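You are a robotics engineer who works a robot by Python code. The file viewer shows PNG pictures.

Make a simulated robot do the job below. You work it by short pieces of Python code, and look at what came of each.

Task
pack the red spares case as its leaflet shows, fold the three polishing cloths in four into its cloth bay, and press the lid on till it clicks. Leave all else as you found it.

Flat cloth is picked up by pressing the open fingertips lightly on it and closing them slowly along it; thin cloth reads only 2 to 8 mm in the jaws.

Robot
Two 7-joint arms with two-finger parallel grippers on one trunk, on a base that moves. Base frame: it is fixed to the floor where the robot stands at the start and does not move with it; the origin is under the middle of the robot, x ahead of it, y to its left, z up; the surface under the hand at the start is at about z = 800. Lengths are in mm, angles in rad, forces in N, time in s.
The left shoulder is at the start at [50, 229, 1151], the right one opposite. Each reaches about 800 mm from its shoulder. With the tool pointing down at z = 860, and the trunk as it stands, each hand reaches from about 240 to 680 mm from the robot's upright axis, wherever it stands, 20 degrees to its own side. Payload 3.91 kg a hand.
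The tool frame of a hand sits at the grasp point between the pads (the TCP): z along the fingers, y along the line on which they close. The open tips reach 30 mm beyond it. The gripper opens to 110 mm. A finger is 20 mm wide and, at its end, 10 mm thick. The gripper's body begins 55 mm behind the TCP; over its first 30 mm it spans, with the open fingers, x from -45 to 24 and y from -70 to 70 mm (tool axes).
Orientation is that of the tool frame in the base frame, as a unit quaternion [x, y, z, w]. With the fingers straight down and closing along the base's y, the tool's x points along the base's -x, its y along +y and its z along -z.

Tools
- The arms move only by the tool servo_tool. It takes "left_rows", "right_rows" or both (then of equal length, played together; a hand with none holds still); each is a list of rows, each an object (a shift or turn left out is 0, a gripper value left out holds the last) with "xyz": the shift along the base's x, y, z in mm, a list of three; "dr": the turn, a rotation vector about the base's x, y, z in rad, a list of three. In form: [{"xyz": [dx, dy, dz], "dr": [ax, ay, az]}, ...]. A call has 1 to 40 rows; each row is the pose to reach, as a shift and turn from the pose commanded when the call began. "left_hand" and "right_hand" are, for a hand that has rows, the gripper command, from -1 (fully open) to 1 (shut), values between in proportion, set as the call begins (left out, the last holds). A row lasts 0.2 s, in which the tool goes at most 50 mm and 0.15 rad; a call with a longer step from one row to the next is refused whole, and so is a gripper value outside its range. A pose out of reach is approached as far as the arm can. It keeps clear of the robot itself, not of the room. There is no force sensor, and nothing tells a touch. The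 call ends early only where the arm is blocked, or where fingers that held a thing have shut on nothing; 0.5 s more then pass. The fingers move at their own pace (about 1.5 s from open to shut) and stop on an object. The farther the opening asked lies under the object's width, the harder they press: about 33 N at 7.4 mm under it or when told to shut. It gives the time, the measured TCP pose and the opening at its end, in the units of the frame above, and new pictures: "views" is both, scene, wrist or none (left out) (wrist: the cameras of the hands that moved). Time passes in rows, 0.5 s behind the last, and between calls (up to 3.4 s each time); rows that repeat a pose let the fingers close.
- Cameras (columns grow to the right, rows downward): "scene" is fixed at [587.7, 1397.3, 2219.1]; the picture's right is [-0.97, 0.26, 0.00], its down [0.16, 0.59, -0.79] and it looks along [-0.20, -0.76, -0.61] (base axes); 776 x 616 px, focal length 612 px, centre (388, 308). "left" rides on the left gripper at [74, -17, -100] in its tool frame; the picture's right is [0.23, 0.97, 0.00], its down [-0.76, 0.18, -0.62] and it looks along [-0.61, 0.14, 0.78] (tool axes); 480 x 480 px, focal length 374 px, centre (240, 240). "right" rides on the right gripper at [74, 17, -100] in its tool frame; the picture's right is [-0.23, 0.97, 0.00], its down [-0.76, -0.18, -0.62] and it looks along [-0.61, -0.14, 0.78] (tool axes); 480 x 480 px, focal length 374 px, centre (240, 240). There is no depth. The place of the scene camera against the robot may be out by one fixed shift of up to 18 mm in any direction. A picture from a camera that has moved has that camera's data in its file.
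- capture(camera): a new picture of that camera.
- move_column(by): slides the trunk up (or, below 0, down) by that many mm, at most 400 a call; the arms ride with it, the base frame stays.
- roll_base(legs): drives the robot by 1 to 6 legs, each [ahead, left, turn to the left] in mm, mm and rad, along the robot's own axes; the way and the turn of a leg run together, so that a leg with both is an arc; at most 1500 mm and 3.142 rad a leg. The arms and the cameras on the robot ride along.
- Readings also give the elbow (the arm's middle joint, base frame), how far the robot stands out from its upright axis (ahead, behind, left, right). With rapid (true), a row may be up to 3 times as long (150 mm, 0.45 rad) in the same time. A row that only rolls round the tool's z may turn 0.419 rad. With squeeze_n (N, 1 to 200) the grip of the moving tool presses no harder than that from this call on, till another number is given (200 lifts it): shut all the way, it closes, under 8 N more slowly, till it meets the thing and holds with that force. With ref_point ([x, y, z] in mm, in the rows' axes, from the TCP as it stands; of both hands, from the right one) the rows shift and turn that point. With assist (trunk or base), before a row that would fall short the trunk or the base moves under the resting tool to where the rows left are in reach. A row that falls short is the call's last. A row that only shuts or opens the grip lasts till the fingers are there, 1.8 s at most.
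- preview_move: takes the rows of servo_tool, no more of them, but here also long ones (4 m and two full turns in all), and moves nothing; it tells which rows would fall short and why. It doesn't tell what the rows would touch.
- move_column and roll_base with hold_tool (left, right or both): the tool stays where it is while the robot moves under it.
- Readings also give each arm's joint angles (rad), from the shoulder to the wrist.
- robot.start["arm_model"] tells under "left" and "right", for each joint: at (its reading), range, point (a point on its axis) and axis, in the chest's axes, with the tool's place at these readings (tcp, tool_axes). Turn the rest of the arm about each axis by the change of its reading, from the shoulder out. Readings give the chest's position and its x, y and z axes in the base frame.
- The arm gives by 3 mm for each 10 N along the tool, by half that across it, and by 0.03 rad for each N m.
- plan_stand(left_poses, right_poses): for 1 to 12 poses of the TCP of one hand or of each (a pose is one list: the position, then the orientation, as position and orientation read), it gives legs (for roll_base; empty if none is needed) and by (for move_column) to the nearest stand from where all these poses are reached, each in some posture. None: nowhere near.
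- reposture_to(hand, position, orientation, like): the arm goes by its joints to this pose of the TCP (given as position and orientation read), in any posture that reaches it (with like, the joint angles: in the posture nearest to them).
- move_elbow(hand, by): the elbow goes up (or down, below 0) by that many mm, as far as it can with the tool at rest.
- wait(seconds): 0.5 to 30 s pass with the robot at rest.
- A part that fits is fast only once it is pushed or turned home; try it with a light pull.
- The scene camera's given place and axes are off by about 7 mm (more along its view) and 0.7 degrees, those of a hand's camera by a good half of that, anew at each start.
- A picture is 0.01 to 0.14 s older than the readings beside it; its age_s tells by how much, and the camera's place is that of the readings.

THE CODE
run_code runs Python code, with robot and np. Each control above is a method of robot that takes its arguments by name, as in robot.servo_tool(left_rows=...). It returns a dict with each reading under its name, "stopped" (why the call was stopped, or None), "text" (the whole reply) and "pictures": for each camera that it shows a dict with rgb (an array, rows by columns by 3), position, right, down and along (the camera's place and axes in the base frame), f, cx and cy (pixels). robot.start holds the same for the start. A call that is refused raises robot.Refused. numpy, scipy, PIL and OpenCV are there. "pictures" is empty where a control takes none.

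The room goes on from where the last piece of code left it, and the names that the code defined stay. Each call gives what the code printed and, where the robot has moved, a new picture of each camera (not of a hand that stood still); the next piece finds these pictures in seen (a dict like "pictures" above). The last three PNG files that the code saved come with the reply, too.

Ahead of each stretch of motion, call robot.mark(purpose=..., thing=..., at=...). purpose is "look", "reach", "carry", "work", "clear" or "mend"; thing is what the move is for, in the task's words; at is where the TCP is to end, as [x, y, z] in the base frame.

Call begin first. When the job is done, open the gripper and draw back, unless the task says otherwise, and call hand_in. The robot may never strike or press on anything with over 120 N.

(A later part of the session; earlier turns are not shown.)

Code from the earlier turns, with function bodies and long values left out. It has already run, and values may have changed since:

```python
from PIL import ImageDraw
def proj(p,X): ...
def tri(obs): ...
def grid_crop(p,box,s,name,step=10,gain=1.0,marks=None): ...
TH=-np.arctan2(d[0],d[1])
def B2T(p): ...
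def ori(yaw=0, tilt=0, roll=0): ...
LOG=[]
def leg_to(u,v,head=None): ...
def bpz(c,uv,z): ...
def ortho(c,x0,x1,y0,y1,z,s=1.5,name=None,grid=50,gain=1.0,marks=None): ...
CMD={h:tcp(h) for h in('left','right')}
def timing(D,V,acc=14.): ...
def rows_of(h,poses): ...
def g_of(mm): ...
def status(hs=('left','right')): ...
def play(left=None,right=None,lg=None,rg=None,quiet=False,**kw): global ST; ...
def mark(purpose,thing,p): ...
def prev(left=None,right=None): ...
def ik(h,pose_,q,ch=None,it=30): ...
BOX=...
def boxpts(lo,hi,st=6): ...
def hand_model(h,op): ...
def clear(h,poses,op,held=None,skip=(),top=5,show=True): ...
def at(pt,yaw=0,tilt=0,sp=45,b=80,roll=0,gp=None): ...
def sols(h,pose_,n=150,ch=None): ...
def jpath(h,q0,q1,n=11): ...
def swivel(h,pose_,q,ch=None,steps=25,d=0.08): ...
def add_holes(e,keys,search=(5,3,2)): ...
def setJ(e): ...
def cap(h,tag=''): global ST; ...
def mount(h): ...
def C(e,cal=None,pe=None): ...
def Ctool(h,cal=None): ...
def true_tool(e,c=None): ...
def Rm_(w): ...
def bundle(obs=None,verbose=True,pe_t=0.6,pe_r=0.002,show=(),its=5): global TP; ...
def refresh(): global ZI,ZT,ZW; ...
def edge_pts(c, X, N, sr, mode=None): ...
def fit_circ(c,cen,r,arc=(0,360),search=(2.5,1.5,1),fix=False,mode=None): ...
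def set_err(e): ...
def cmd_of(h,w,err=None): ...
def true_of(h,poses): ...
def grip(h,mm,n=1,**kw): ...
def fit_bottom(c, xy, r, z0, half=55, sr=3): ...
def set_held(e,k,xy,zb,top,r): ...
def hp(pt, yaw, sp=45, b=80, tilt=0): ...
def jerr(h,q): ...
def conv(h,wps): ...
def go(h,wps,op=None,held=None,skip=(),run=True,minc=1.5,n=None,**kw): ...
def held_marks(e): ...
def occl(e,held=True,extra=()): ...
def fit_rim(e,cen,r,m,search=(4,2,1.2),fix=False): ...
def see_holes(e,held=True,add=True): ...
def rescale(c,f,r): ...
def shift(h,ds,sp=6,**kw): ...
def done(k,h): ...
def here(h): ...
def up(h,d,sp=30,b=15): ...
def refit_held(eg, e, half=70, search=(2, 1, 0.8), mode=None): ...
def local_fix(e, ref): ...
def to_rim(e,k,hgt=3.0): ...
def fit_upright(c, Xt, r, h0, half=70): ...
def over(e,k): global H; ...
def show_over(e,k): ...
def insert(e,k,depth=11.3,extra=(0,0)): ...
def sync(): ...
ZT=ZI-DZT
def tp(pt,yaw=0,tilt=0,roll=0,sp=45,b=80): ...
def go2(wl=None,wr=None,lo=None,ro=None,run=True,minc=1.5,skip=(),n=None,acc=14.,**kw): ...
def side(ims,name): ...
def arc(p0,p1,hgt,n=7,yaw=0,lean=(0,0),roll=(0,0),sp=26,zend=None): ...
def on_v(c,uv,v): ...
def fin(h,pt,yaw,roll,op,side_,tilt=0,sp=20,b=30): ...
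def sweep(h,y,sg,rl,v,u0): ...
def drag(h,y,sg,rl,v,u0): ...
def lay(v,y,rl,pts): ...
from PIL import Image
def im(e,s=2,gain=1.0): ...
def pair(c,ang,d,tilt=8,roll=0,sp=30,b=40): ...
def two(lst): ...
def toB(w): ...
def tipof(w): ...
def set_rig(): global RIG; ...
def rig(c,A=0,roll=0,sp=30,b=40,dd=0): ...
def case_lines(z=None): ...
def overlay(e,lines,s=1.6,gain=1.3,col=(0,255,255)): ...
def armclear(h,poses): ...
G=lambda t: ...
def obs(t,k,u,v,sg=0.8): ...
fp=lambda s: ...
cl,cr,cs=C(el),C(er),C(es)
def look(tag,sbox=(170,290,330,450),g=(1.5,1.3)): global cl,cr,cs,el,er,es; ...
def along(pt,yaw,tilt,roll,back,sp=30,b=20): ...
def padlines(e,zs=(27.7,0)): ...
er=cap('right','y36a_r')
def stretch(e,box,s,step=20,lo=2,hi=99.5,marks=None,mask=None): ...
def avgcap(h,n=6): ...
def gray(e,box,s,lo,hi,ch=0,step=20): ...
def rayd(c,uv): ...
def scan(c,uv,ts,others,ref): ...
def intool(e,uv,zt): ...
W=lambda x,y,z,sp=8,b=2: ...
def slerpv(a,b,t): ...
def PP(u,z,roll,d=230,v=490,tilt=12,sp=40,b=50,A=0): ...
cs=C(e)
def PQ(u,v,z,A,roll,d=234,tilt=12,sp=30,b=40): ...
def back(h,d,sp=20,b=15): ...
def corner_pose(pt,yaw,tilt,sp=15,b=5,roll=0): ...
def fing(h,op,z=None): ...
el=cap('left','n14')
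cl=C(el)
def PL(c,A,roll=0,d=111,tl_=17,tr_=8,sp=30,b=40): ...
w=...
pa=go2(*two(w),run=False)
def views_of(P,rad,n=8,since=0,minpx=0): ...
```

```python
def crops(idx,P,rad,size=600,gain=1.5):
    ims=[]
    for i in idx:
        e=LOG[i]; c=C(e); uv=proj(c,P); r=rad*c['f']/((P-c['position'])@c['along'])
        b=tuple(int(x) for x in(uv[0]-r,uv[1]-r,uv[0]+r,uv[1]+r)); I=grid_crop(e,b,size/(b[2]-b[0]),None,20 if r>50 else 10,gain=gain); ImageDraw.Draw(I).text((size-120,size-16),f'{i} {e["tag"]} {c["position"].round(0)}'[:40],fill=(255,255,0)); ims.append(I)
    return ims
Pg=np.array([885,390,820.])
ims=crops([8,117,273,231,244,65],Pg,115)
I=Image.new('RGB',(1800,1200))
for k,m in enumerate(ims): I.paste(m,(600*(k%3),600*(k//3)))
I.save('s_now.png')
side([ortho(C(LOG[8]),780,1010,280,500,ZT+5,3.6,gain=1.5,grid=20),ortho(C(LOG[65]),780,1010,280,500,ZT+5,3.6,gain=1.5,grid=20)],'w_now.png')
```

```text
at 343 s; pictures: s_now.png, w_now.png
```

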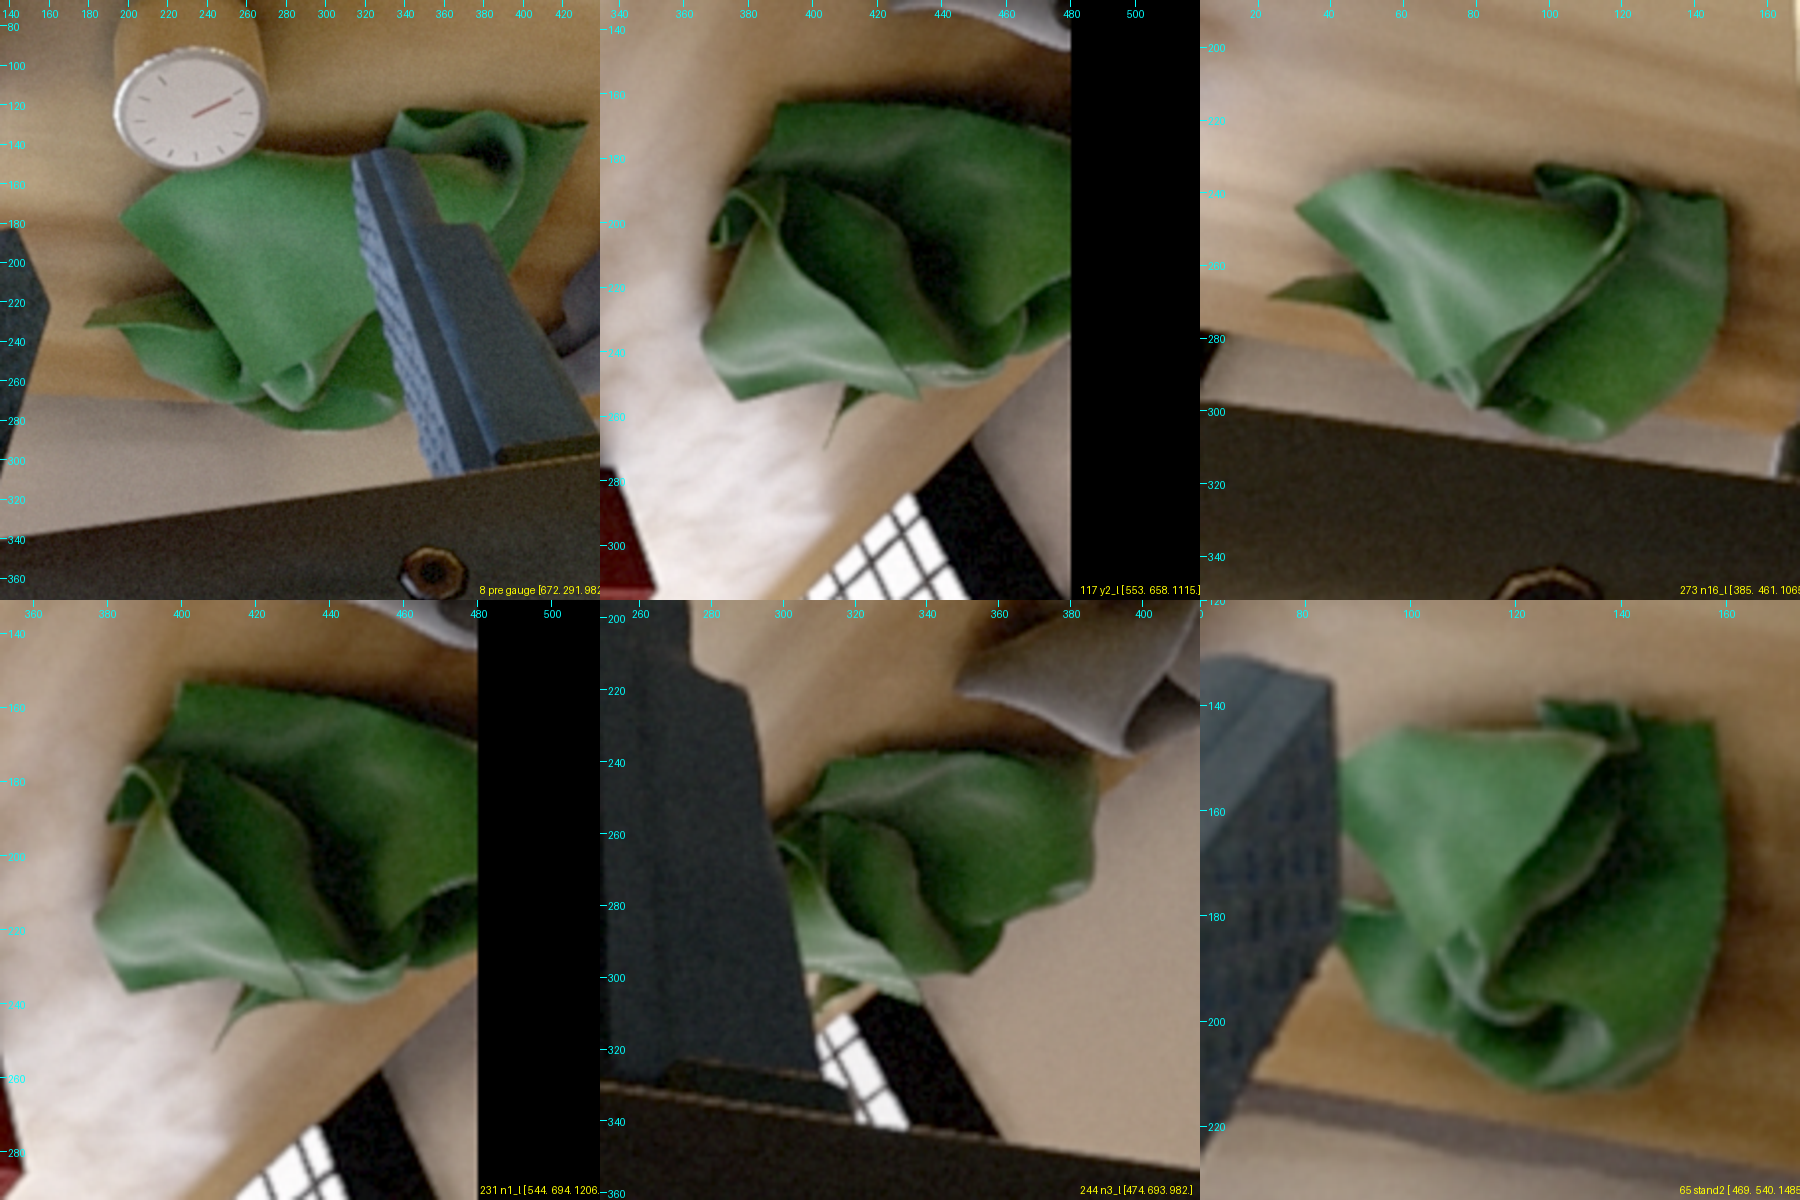

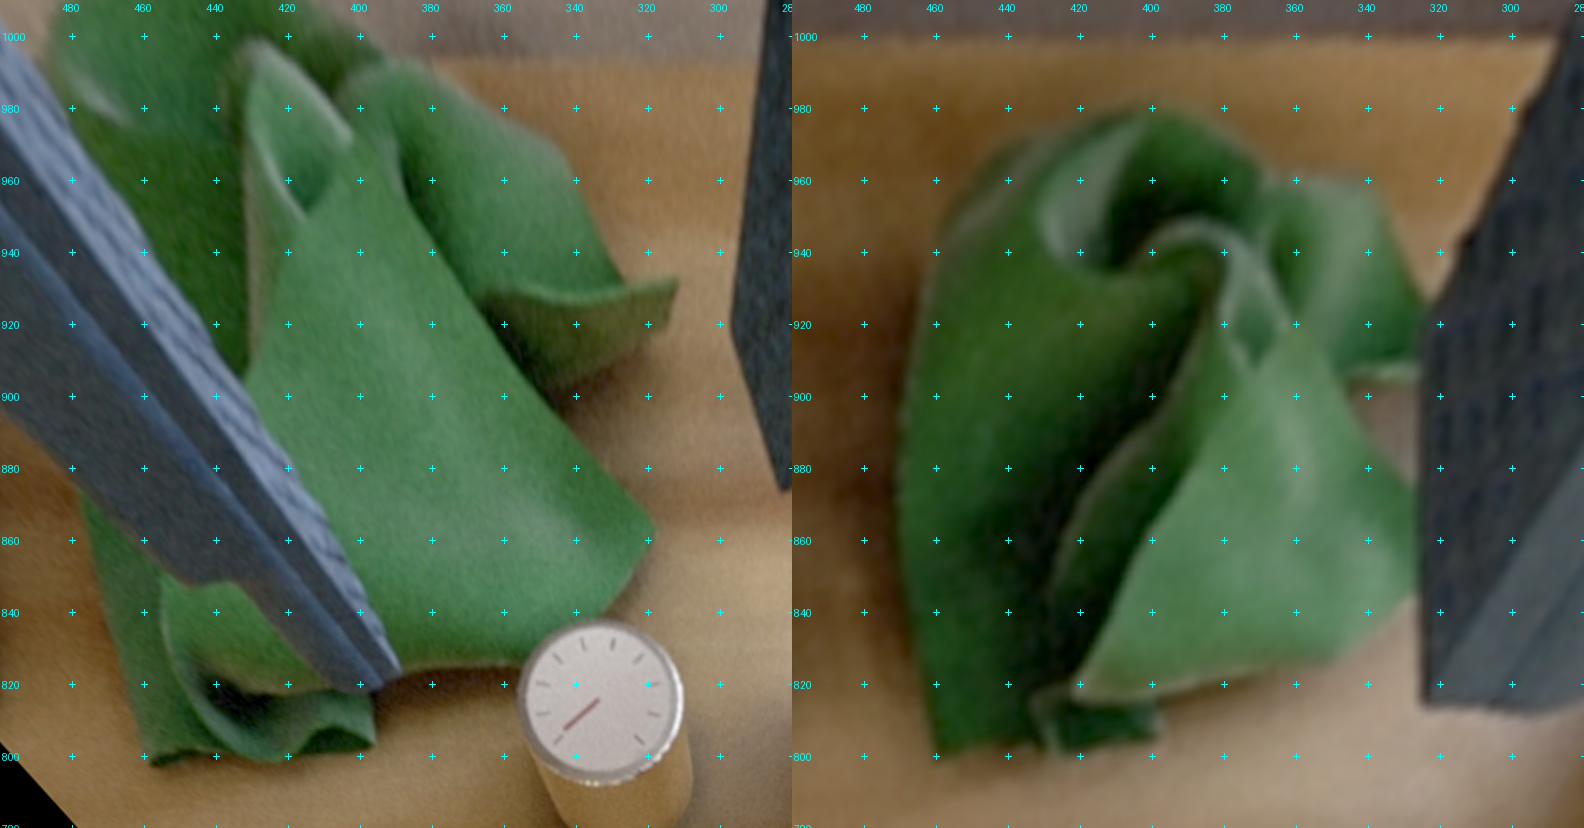

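```python
pts={'A':{8:(432,128),117:(388.5,162.5),273:(147.5,240),231:(400,153.5),244:(312.5,239.5)},
'B':{8:(196,176.5),117:(375.5,255),273:(30.5,244.5),231:(385.5,236.5)},
'C':{8:(178,232.5),117:(403,269.5),273:(23,268.5),231:(408.5,253)},
'D':{8:(267,262),117:(433,254),231:(431.5,236.5),244:(339,307),273:(71,292)},
'E':{8:(332,137),117:(367,206.5),231:(379.5,191),273:(96,233)}}
GPT={}
for k,d in pts.items():
    X,res=tri([(C(LOG[i]),*uv) for i,uv in d.items()]); GPT[k]=X; print(k,X.round(1),res)
idx=[i for i,e in enumerate(LOG) if e['tag'] in('n2_r','n17_r','y31_r','y3_r','y4_r','n4_l')]
ims=crops(idx,Pg,115)
I=Image.new('RGB',(1800,1200))
for k,m in enumerate(ims[:6]): I.paste(m,(600*(k%3),600*(k//3)))
I.save('s_now.png')
grid_crop(LOG[8],(300,100,460,220),8,'w_now.png',20,gain=1.8)
```

```text
A [797.6 459.4 803.6] [array([ 0.5, -1.3]), array([0.3, 0.5]), array([-0.2, -0.6]), array([ 0. , -0.2]), array([1. , 0.2])]
B [855.  318.  812.4] [array([ 1.5, -0.4]), array([0.8, 0.5]), array([ 0. , -1.4]), array([0.1, 0.7])]
C [895.1 309.9 829.7] [array([ 1.1, -1.4]), array([0.6, 1. ]), array([-0.1, -0.7]), array([0.4, 0.1])]
D [886.1 374.3 854.3] [array([ 5.6, -2.8]), array([0.4, 0. ]), array([2.3, 1. ]), array([ 0. , -0.5]), array([-3.8, -1.1])]
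E [806.4 396.  805.7] [array([  3.6, -10.2]), array([2.5, 1.2]), array([2., 1.]), array([-1. , -0.2])]
at 343 s; pictures: s_now.png, w_now.png
```

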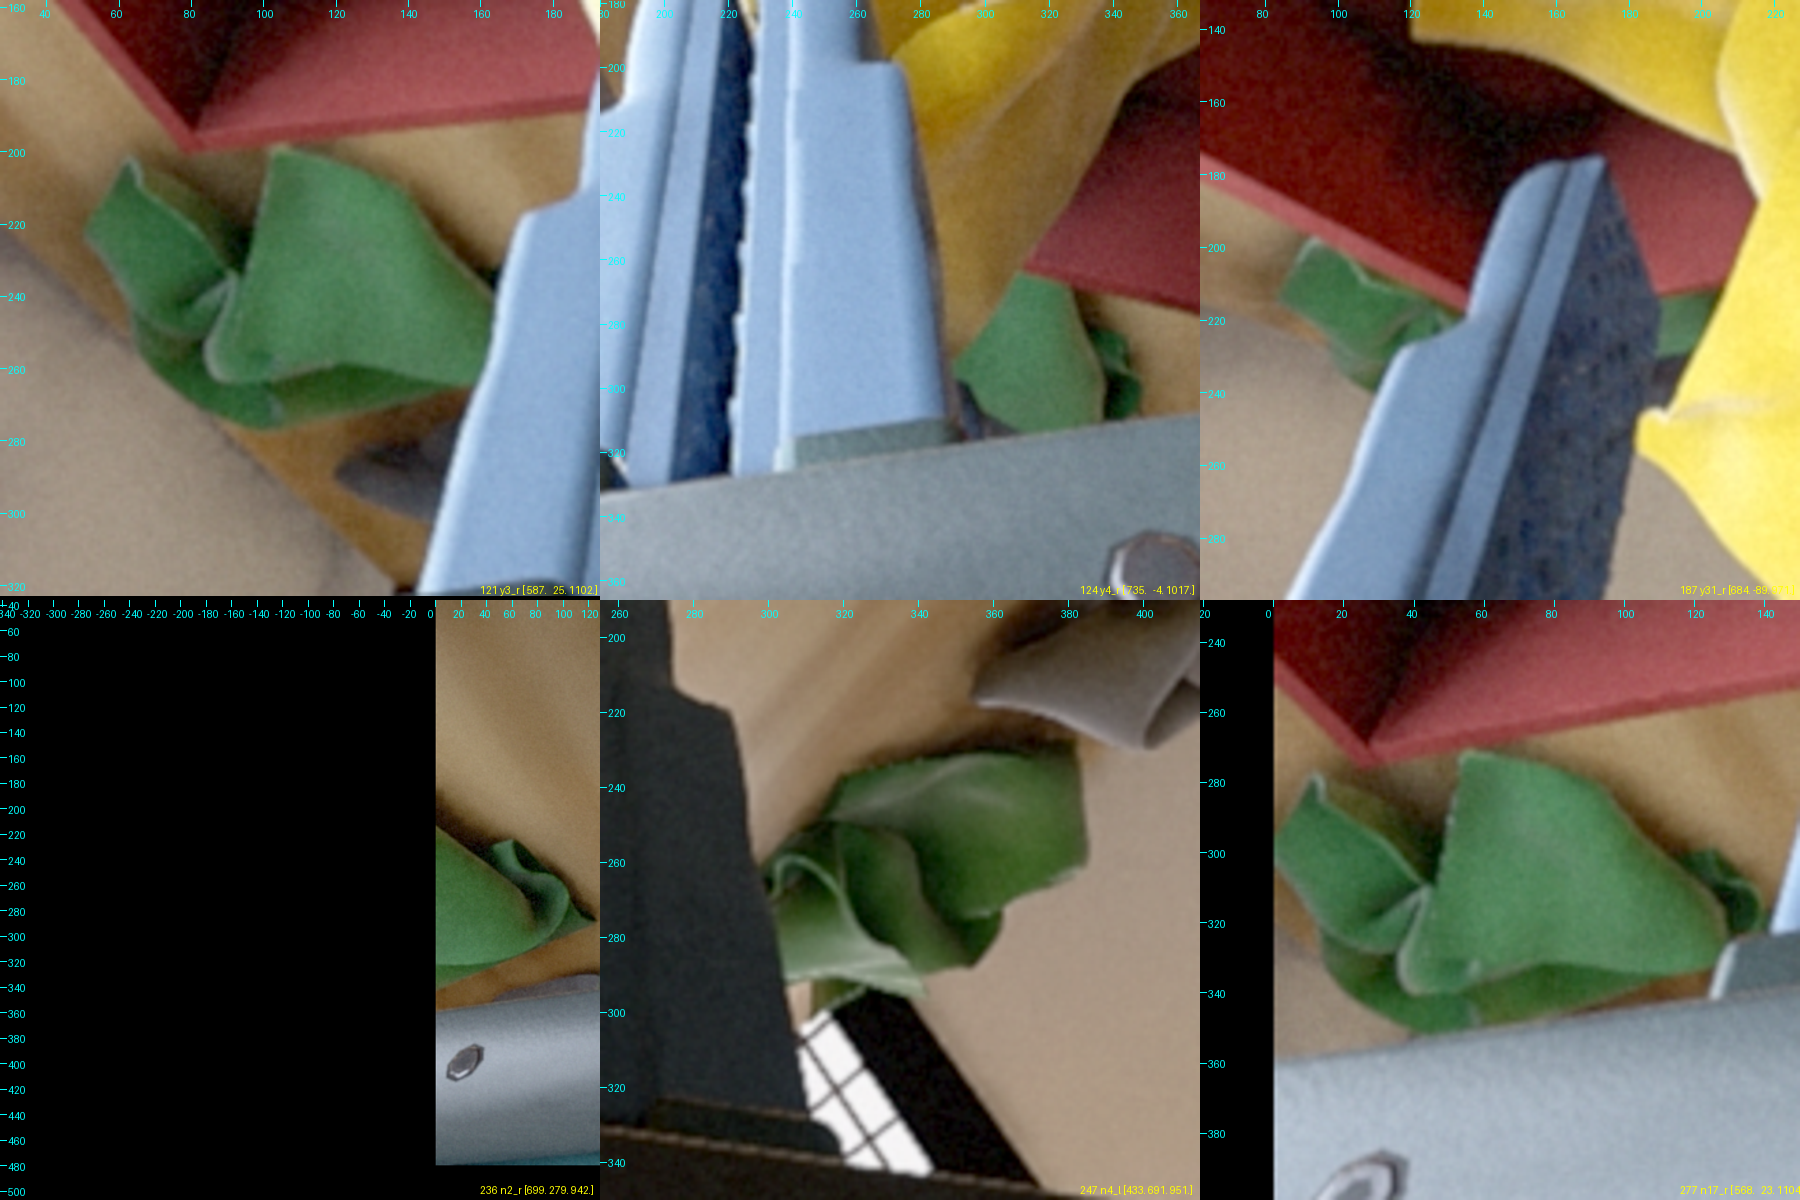

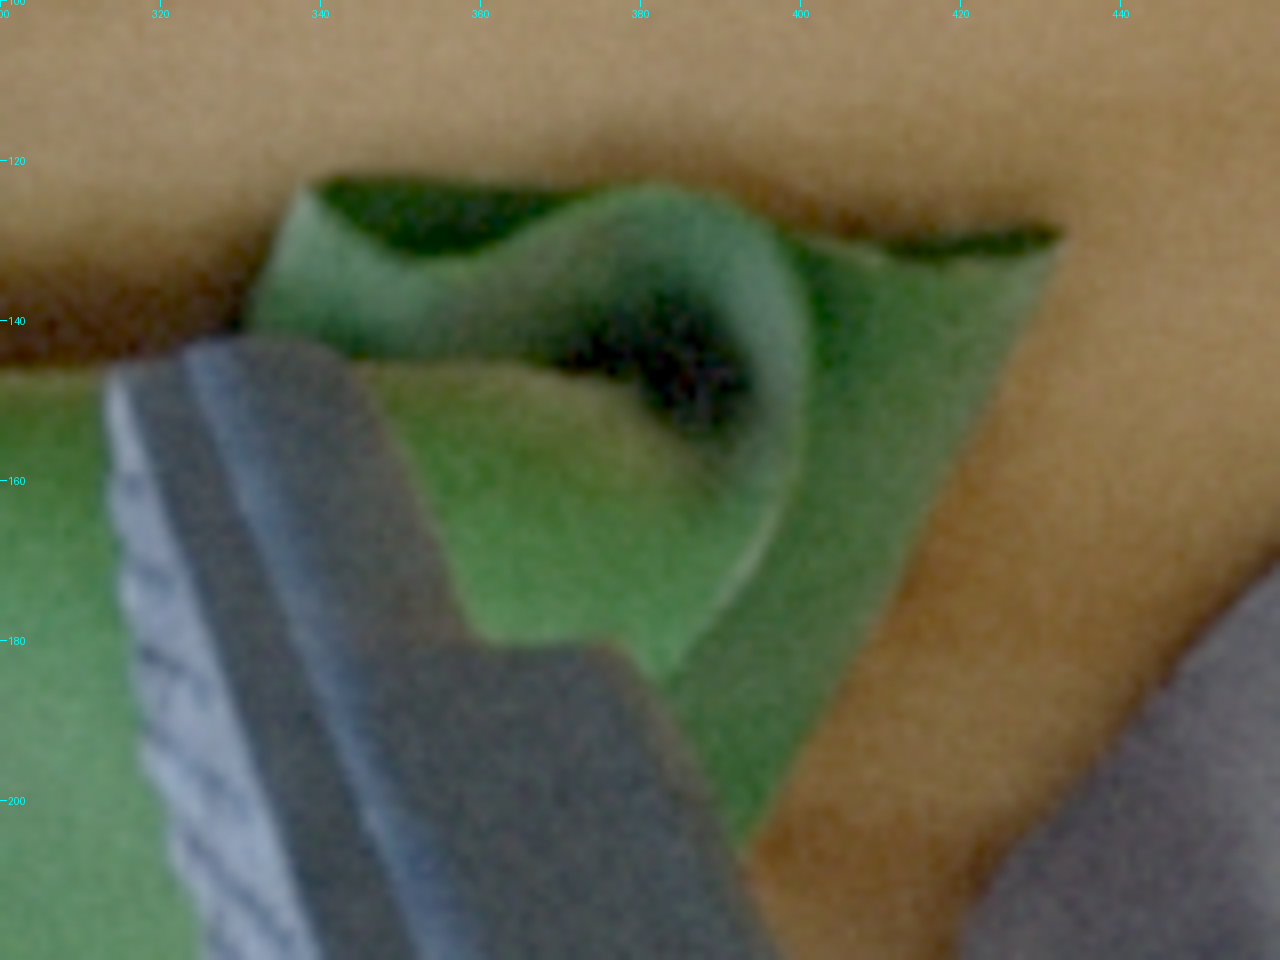

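```python
mark('reach','green polishing cloth: raised corner',[880,300,855])
ST=robot.roll_base(legs=[leg_to(185,480)]); sync(); print(ST['stopped'],B2T([*ST['robot x, y, heading'][:2],0]),ST['robot x, y, heading'][2]-TH)
print(tipof(here('left')),tipof(here('right')))
BOX['green']=([797,310,800],[980,468,858]); BOX['grey']=([812,503,800],[962,660,860])
Q=ori(90,25,-28); print(Q.round(2))
wr=[tp([740,350,925],90,15,-25,40,60),along(GPT['C'],80,25,-28,75,35)]
pa=go2(None,wr,ro=26,run=False)
for h in pa: armclear(h,pa[h])
```

```text
None [185.04761364 486.45557935   0.        ] 0.004203916013793663
[631.03857528 553.80180937 948.80073198] [631.73008666 403.03103994 948.93401874]
[[-0.   -0.88  0.47]
 [-0.91  0.2   0.37]
 [-0.42 -0.43 -0.8 ]]
right 9 rows; clear: finger-green 27@8, finger-wB 31@8, finger-wL 31@8
hands apart 95
every row is in reach
right arm clear 30 @ 7 ik err 0.0 q end [ 1.78  0.64 -2.07  1.29  1.77 -0.63 -0.67] elbow [ 489.   86. 1149.]
at 347 s; pictures: scene, right, left
```

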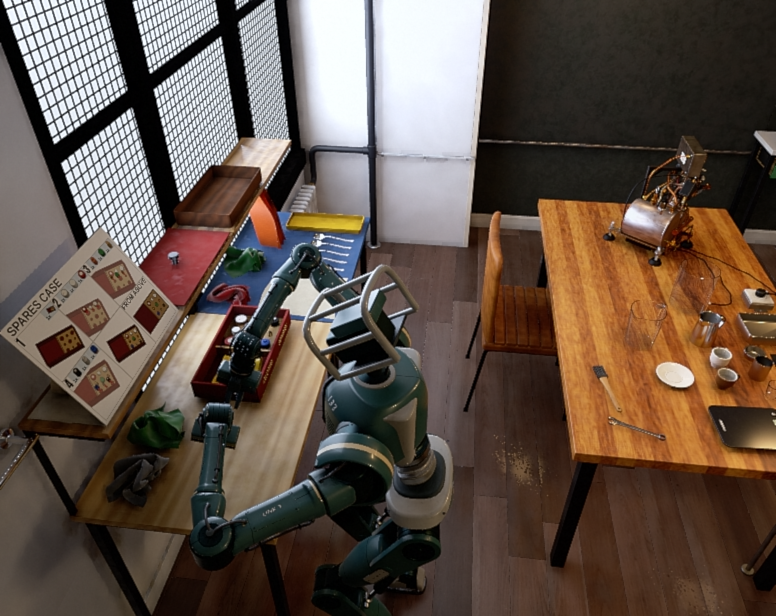

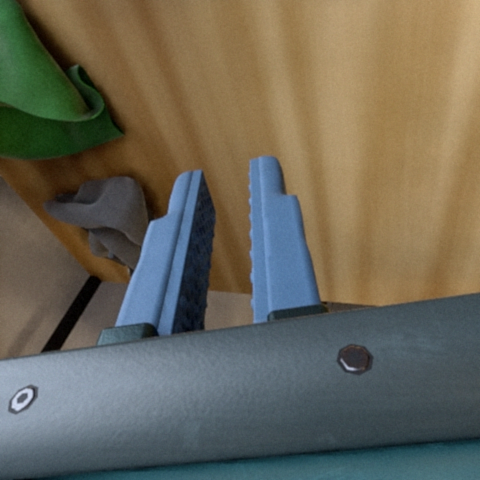

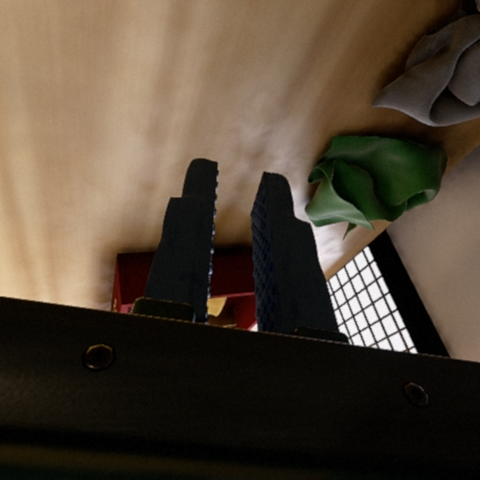

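```python
go2(None,wr,ro=26)
look('g1',None)
grid_crop(er,(0,40,400,340),3.6,'s_now.png',20,gain=1.7,marks=[proj(cr,GPT[k]) for k in GPT])
```

```text
right 9 rows; clear: finger-green 27@8, finger-wB 31@8, finger-wL 31@8
hands apart 95
right t 348.8 at [842.7 277.9 914.3] err [-0.3  0.9  0.3] [ 0.1 -0.  -0.1] open 26.3 elbow [ 489.   87. 1150.] q [ 1.78  0.64 -2.07  1.29  1.77 -0.63 -0.66]
at 349 s; pictures: scene, right, w_now.png, s_now.png
```

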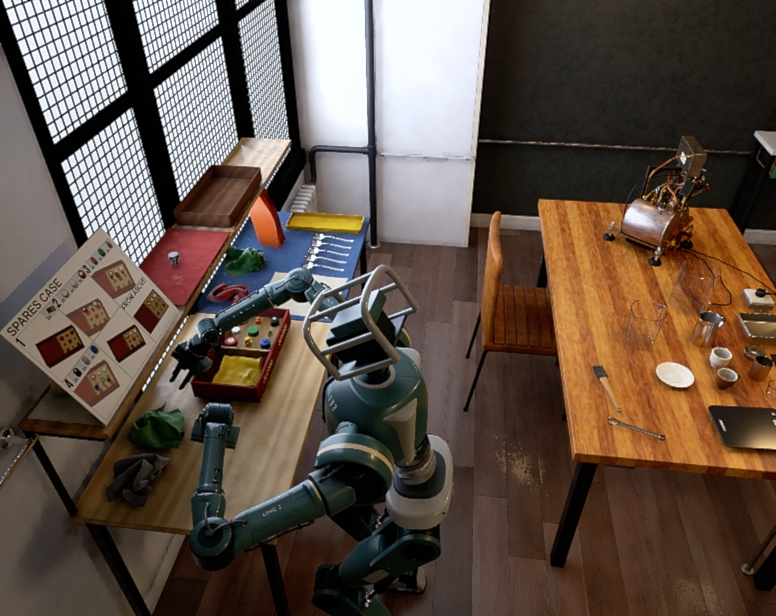

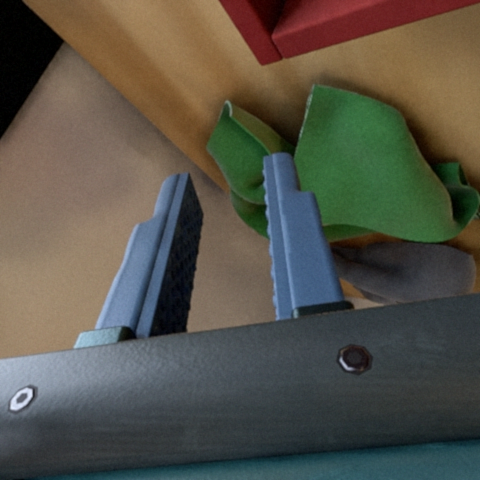

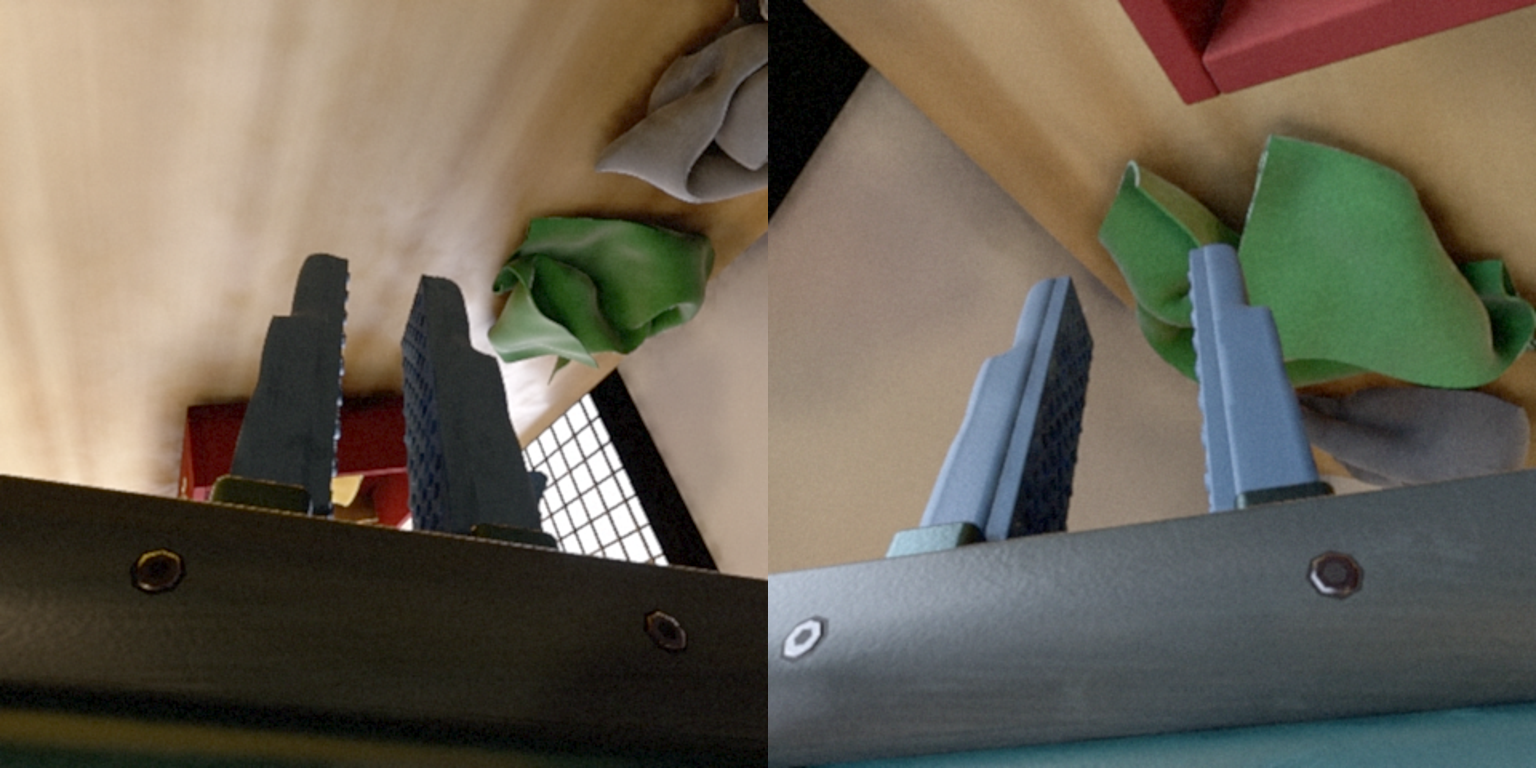

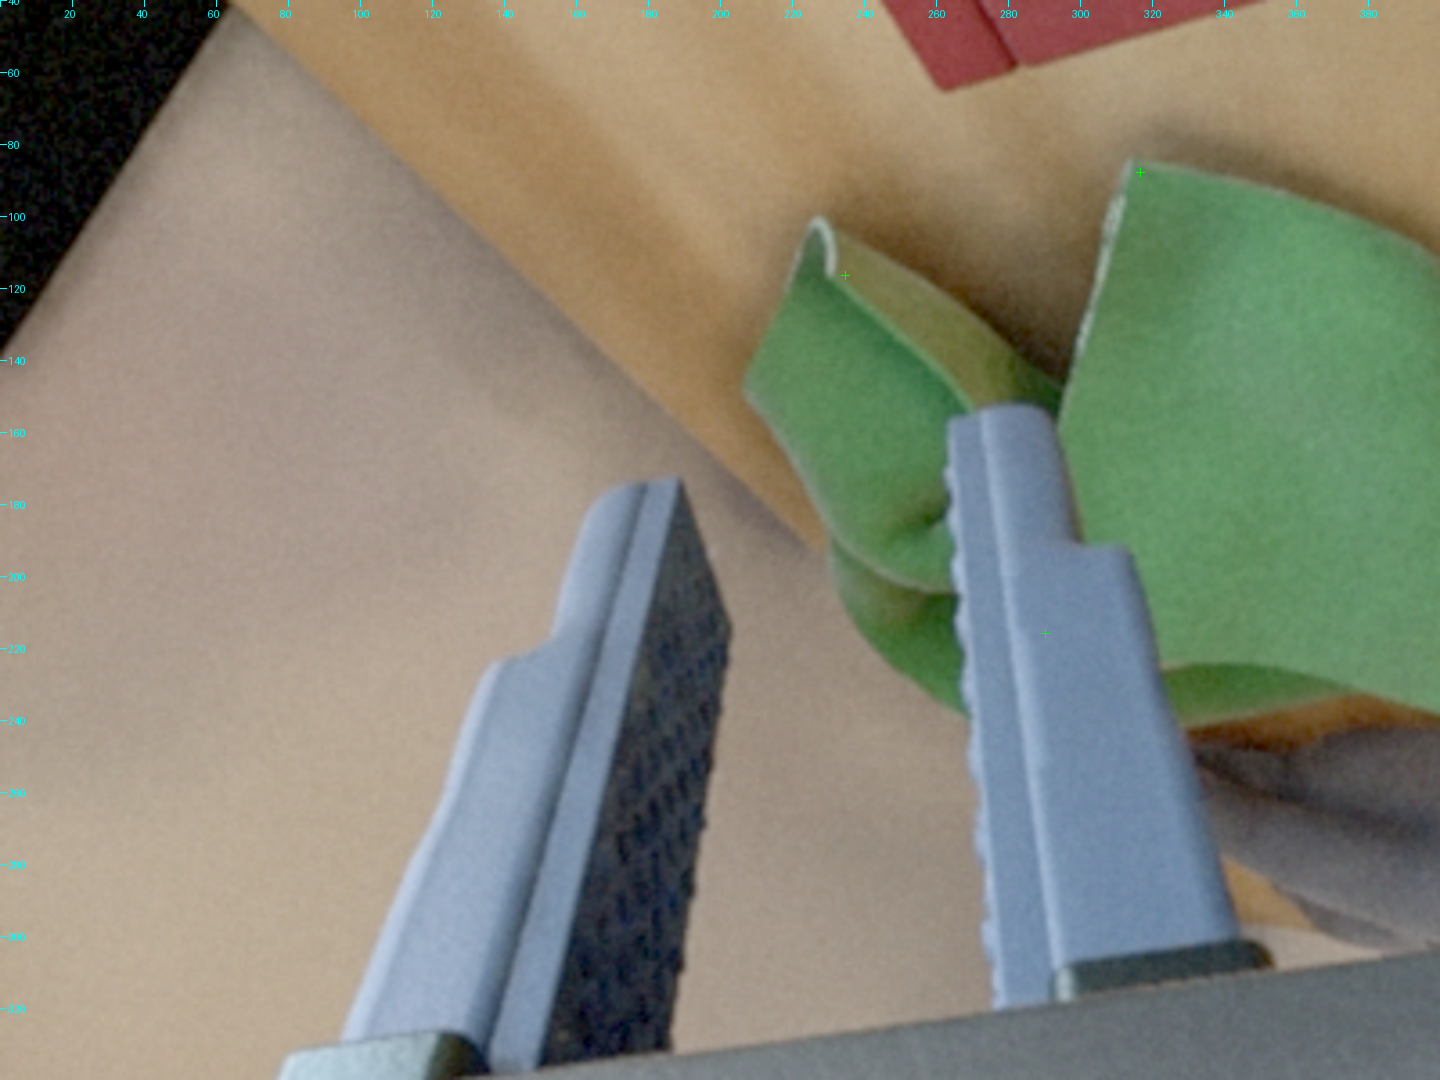

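```python
c8=C(LOG[8]); c273=C(LOG[273]); c117=C(LOG[117]); c231=C(LOG[231])
X,res=tri([(cr,231,117),(c8,178,232.5),(c117,403,269.5),(c273,23,268.5),(c231,408.5,253)]); print(X,res)
def hit_plane(c,uv,c2,uv1,uv2):
    n=np.cross(rayd(c2,uv1),rayd(c2,uv2)); d=rayd(c,uv); t=((c2['position']-c['position'])@n)/(d@n); return c['position']+t*d
for uv in((240,125),(250,135),(260,146),(268,155)):
    print(uv,hit_plane(cr,uv,c8,(178,232.5),(240,233)).round(1),hit_plane(cr,uv,c273,(23,268.5),(55,275)).round(1))
print('bottom',tri([(cr,227,100),(c8,183,224)]))
print('far end',bpz(cr,(206,148),ZT+2), 'B',tri([(cr,314,84),(c8,196,176.5),(c117,375.5,255),(c273,30.5,244.5)]))
side([grid_crop(LOG[8],(160,190,280,290),7,None,10,gain=1.8),grid_crop(el,(320,190,400,260),10,None,10,gain=1.8)],'s_now.png')
```

```text
[895.96697212 309.49525564 829.476125  ] [array([ 2.2, -1.1]), array([ 0.4, -1. ]), array([0.9, 1.1]), array([-0.2, -0.7]), array([0.7, 0.3])]
(240, 125) [895.7 316.2 830.1] [894.7 315.3 831. ]
(250, 135) [893.7 324.  830.9] [892.3 322.7 832.1]
(260, 146) [894.4 335.4 829.6] [890.8 331.7 832.9]
(268, 155) [895.6 345.9 828.1] [889.8 339.5 833.4]
bottom (array([912.46112321, 314.2052165 , 810.65404827]), [array([-0.2,  0.4]), array([-0.1, -0.3])])
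far end [971.36684959 359.27816739 803.59375058] B (array([856.13652326, 317.11038269, 811.69196867]), [array([0.4, 2. ]), array([-0. , -0.1]), array([1.1, 0.5]), array([-0.4, -1.5])])
at 349 s; pictures: s_now.png
```

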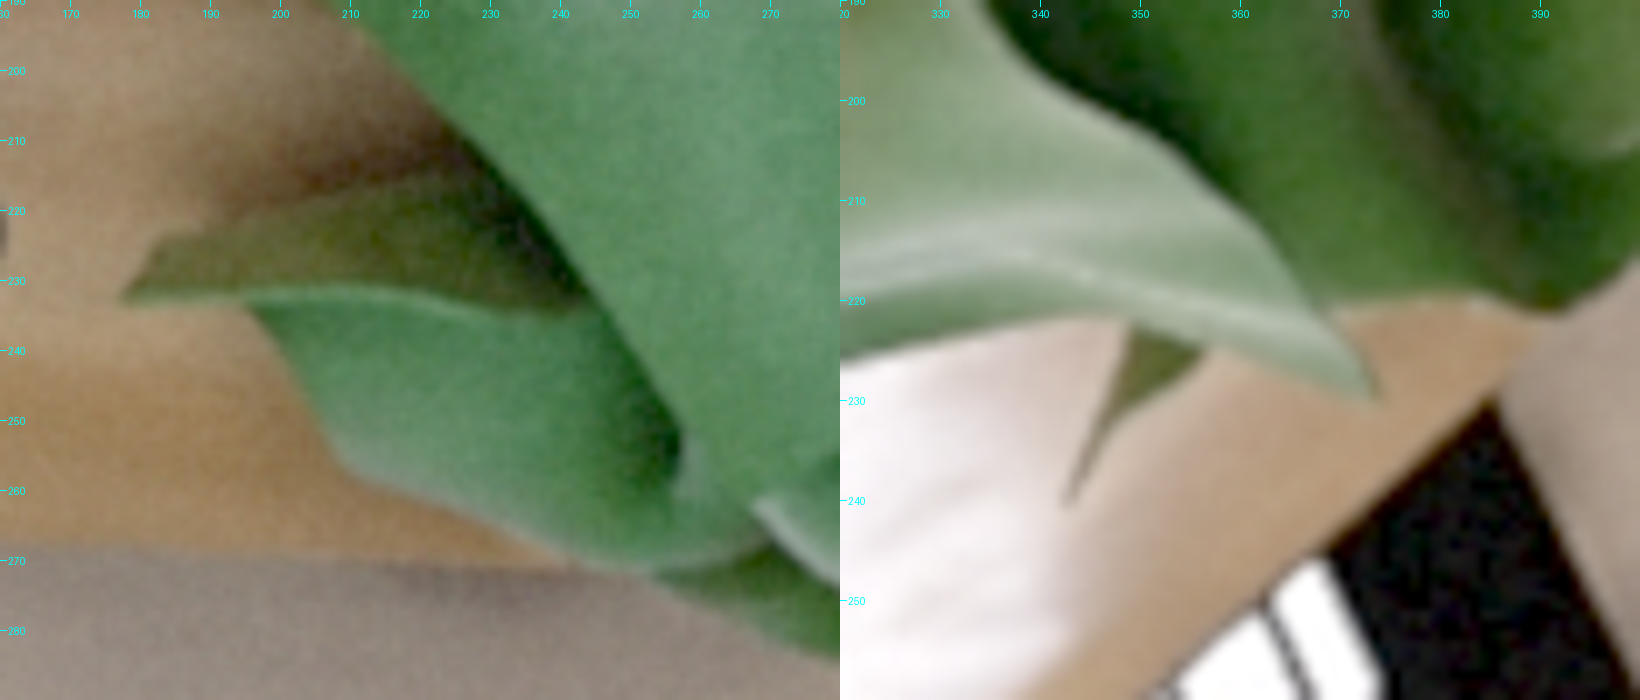

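```python
T_=np.array([901.5,320.5,820.0])
wr=[along(T_,89,20,-30,35,25,15),along(T_,89,20,-30,0,12)]
pa=go2(None,wr,ro=22,run=False,skip=['green']); armclear('right',pa['right'])
go2(None,wr,ro=22,skip=['green'])
er=cap('right','g2'); cr=C(er)
grid_crop(er,(120,80,380,280),4,'s_now.png',20,gain=1.7)
```

```text
right 6 rows; clear: cam-wB -0@5, finger-table 7@5, body-wL 20@5
hands apart 245
every row is in reach
right arm clear 35 @ 0 ik err 0.0 q end [ 1.54  0.4  -1.96  0.86  1.89 -0.64 -1.07] elbow [ 525.  153. 1088.]
right 6 rows; clear: cam-wB -0@5, finger-table 7@5, body-wL 20@5
Traceback (most recent call last):
  File "code218", line 4, in <module>
    go2(None,wr,ro=22,skip=['green'])
    ~~~^^^^^^^^^^^^^^^^^^^^^^^^^^^^^^
  File "code80", line 14, in go2
    m=clear(h,tr[h],max(ST[h+'_opening'],op or 0),None,skip,top=3); assert m>minc or not run,'too tight'
                                                                           ^^^^^^^^^^^^^^^^^
AssertionError: too tight
at 349 s; pictures: scene
```

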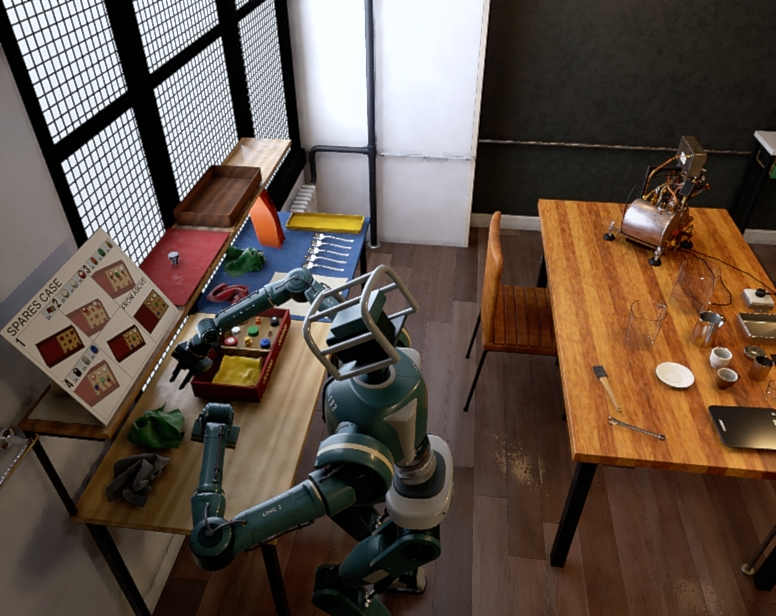

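```python
T_=np.array([901.5,320.5,819.5])
wr=[along(T_,89,6,-29,35,25,15),along(T_,89,6,-29,0,12)]
pa=go2(None,wr,ro=22,run=False,skip=['green']); armclear('right',pa['right'])
go2(None,wr,ro=22,skip=['green'],minc=6)
er=cap('right','g2'); cr=C(er)
grid_crop(er,(120,80,380,280),4,'s_now.png',20,gain=1.7)
```

```text
right 9 rows; clear: finger-table 8@8, cam-wB 25@8, cam-wL 29@8
hands apart 224
every row is in reach
right arm clear 30 @ 0 ik err 0.3 q end [ 1.61  0.29 -2.1   0.83  1.74 -0.74 -0.92] elbow [ 535.  188. 1106.]
right 9 rows; clear: finger-table 8@8, cam-wB 25@8, cam-wL 29@8
hands apart 224
right t 351.0 at [890.1 314.6 845.8] err [-0.3  0.4  0.2] [ 0.1 -0.  -0.2] open 22.3 elbow [ 535.  186. 1103.] q [ 1.6   0.29 -2.07  0.83  1.71 -0.76 -0.92]
at 351 s; pictures: scene, right, s_now.png
```

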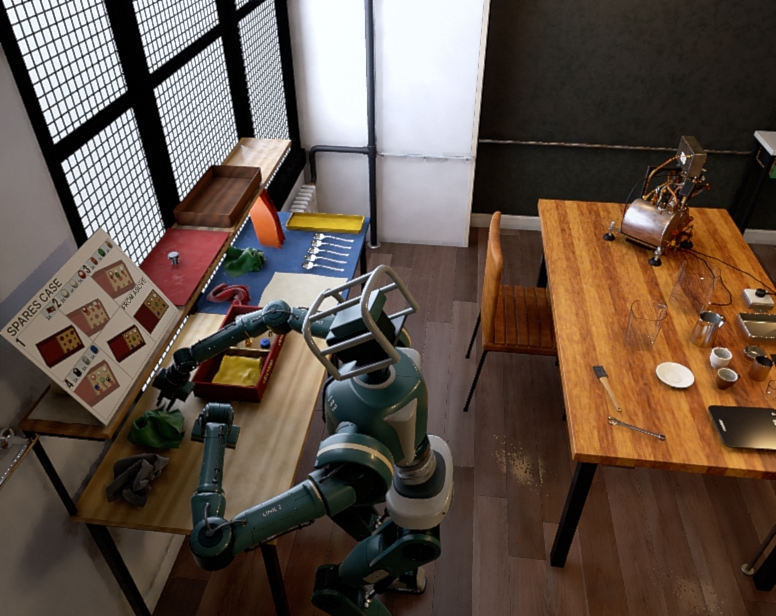

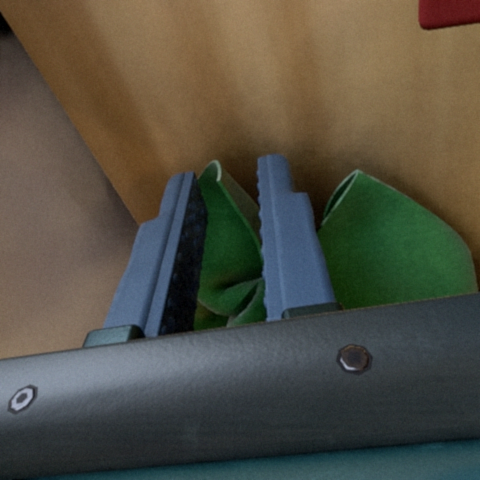

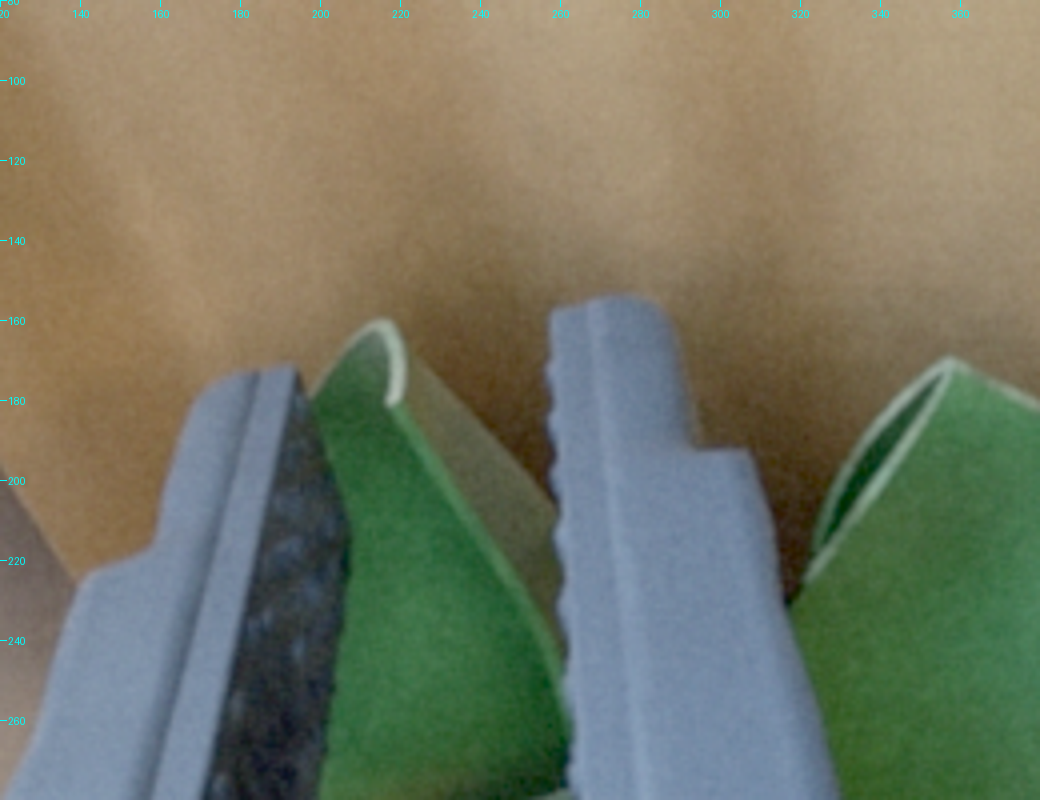

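```python
X,res=tri([(cr,218,180.5),(C(G('g1_r')),231,117),(c117,403,269.5),(c273,23,268.5),(c231,408.5,253),(c8,178,232.5)]); p,Q=here('right'); print(X,res,'tool',(X-tipof((p,Q)))@Q)
for uv in((232,200),(245,218)):
    Y=hit_plane(cr,uv,c8,(178,232.5),(240,233)); print(Y.round(1),((Y-tipof((p,Q)))@Q).round(1))
```

```text
[896.45115494 309.290153   829.30149222] [array([2.8, 0.6]), array([ 1.4, -1.5]), array([1.1, 1.1]), array([-0.3, -0.6]), array([0.9, 0.3]), array([ 0.1, -0.9])] tool [ 10.2098372   -1.05424282 -11.91085859]
[891.7 314.1 832.9] [  5.2   1.7 -17. ]
[886.5 318.6 836.1] [  0.4   5.  -21.9]
at 351 s; pictures: none, as the robot has not moved
```

```python
play(right=[CMD['right']],rg=0,squeeze_n=25)
wr=[tp([884,332,858],89,8,-30,25,25),tp([800,368,905],90,12,-30,40,50),tp([700,405,990],90,16,-20,45,60),tp([615,432,1120],90,20,-6,45,60),tp([575,440,1205],90,20,0,35)]
wl=[tp([600,620,960],-90,40,8,40,60),tp([548,665,985],-90,66,0,40)]
pa=go2(wl,wr,run=False,skip=['green'])
for h in pa: armclear(h,pa[h])
if ST['right_opening']>0.5:
    mark('work','green polishing cloth: lift it by the corner to hang free',[575,430,1230])
    go2(wl,wr,skip=['green'])
```

```text
right t 352.1 at [890.1 314.6 845.7] err [-0.3  0.4  0.1] [ 0.1 -0.  -0.2] open 1.8 elbow [ 535.  186. 1103.] q [ 1.6   0.29 -2.07  0.83  1.71 -0.76 -0.92]
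left 15 rows; clear: body-shelf 126@0, finger-table 142@0, body-leaflet 149@0
right 15 rows; clear: finger-table 25@0, cam-wB 36@0, cam-wL 37@0
hands apart 189
every row is in reach
left arm clear 163 @ 4 ik err 0.1 q end [ 1.04  1.42 -1.1   2.05  2.56 -1.01 -1.32] elbow [ 288. 1019. 1080.]
right arm clear 32 @ 2 ik err 0.2 q end [ 2.39  0.51 -1.71  1.51  2.45 -1.57 -0.48] elbow [ 426.  124. 1308.]
left 15 rows; clear: body-shelf 126@0, finger-table 142@0, body-leaflet 149@0
right 15 rows; clear: finger-table 25@0, cam-wB 36@0, cam-wL 37@0
hands apart 189
left t 355.5 at [548.9 693.4 996.3] err [ 0.4  0.7 -0.3] [-0.2 -0.   0.2] open 15.5 elbow [ 288. 1020. 1080.] q [ 1.02  1.42 -1.09  2.05  2.56 -1.01 -1.32]
right t 355.5 at [ 575.9  429.3 1233.5] err [-0.7  1.   0.7] [-0.1 -0.2  0. ] open 1.8 elbow [ 423.  125. 1312.] q [ 2.41  0.51 -1.73  1.51  2.46 -1.56 -0.48]
at 356 s; pictures: scene, right, left
```

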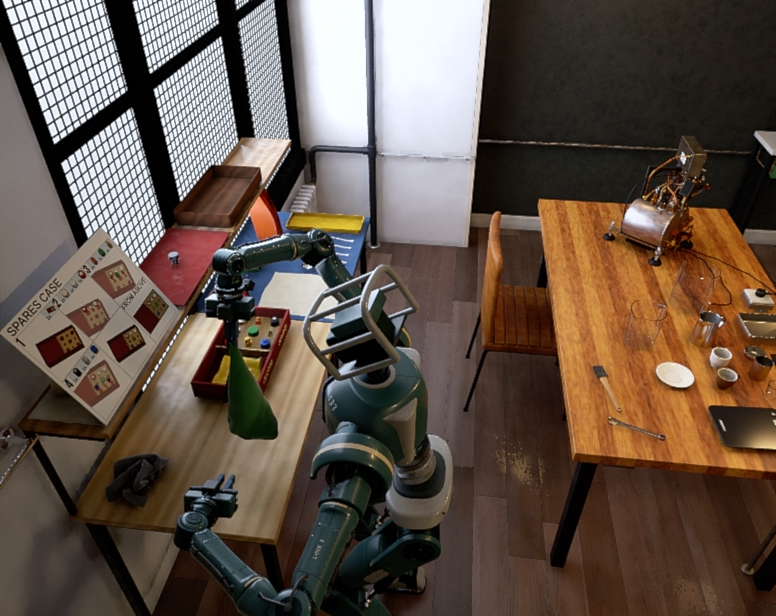

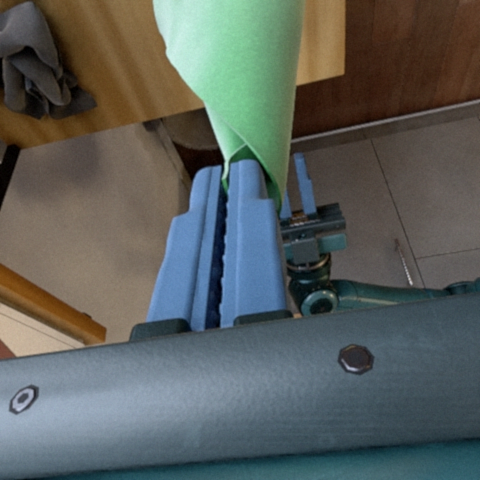

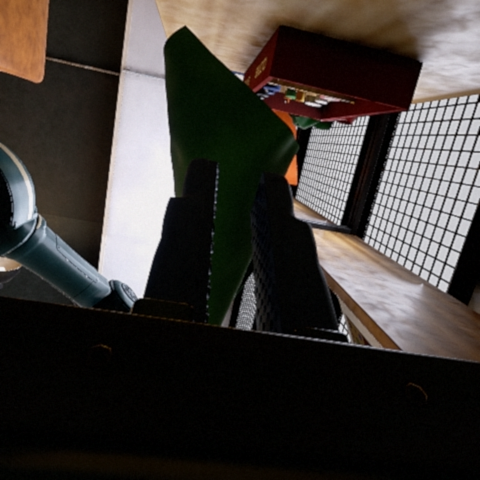

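```python
look('g3',(180,300,340,480))
```

```text
at 358 s; pictures: w_now.png, s_now.png
```

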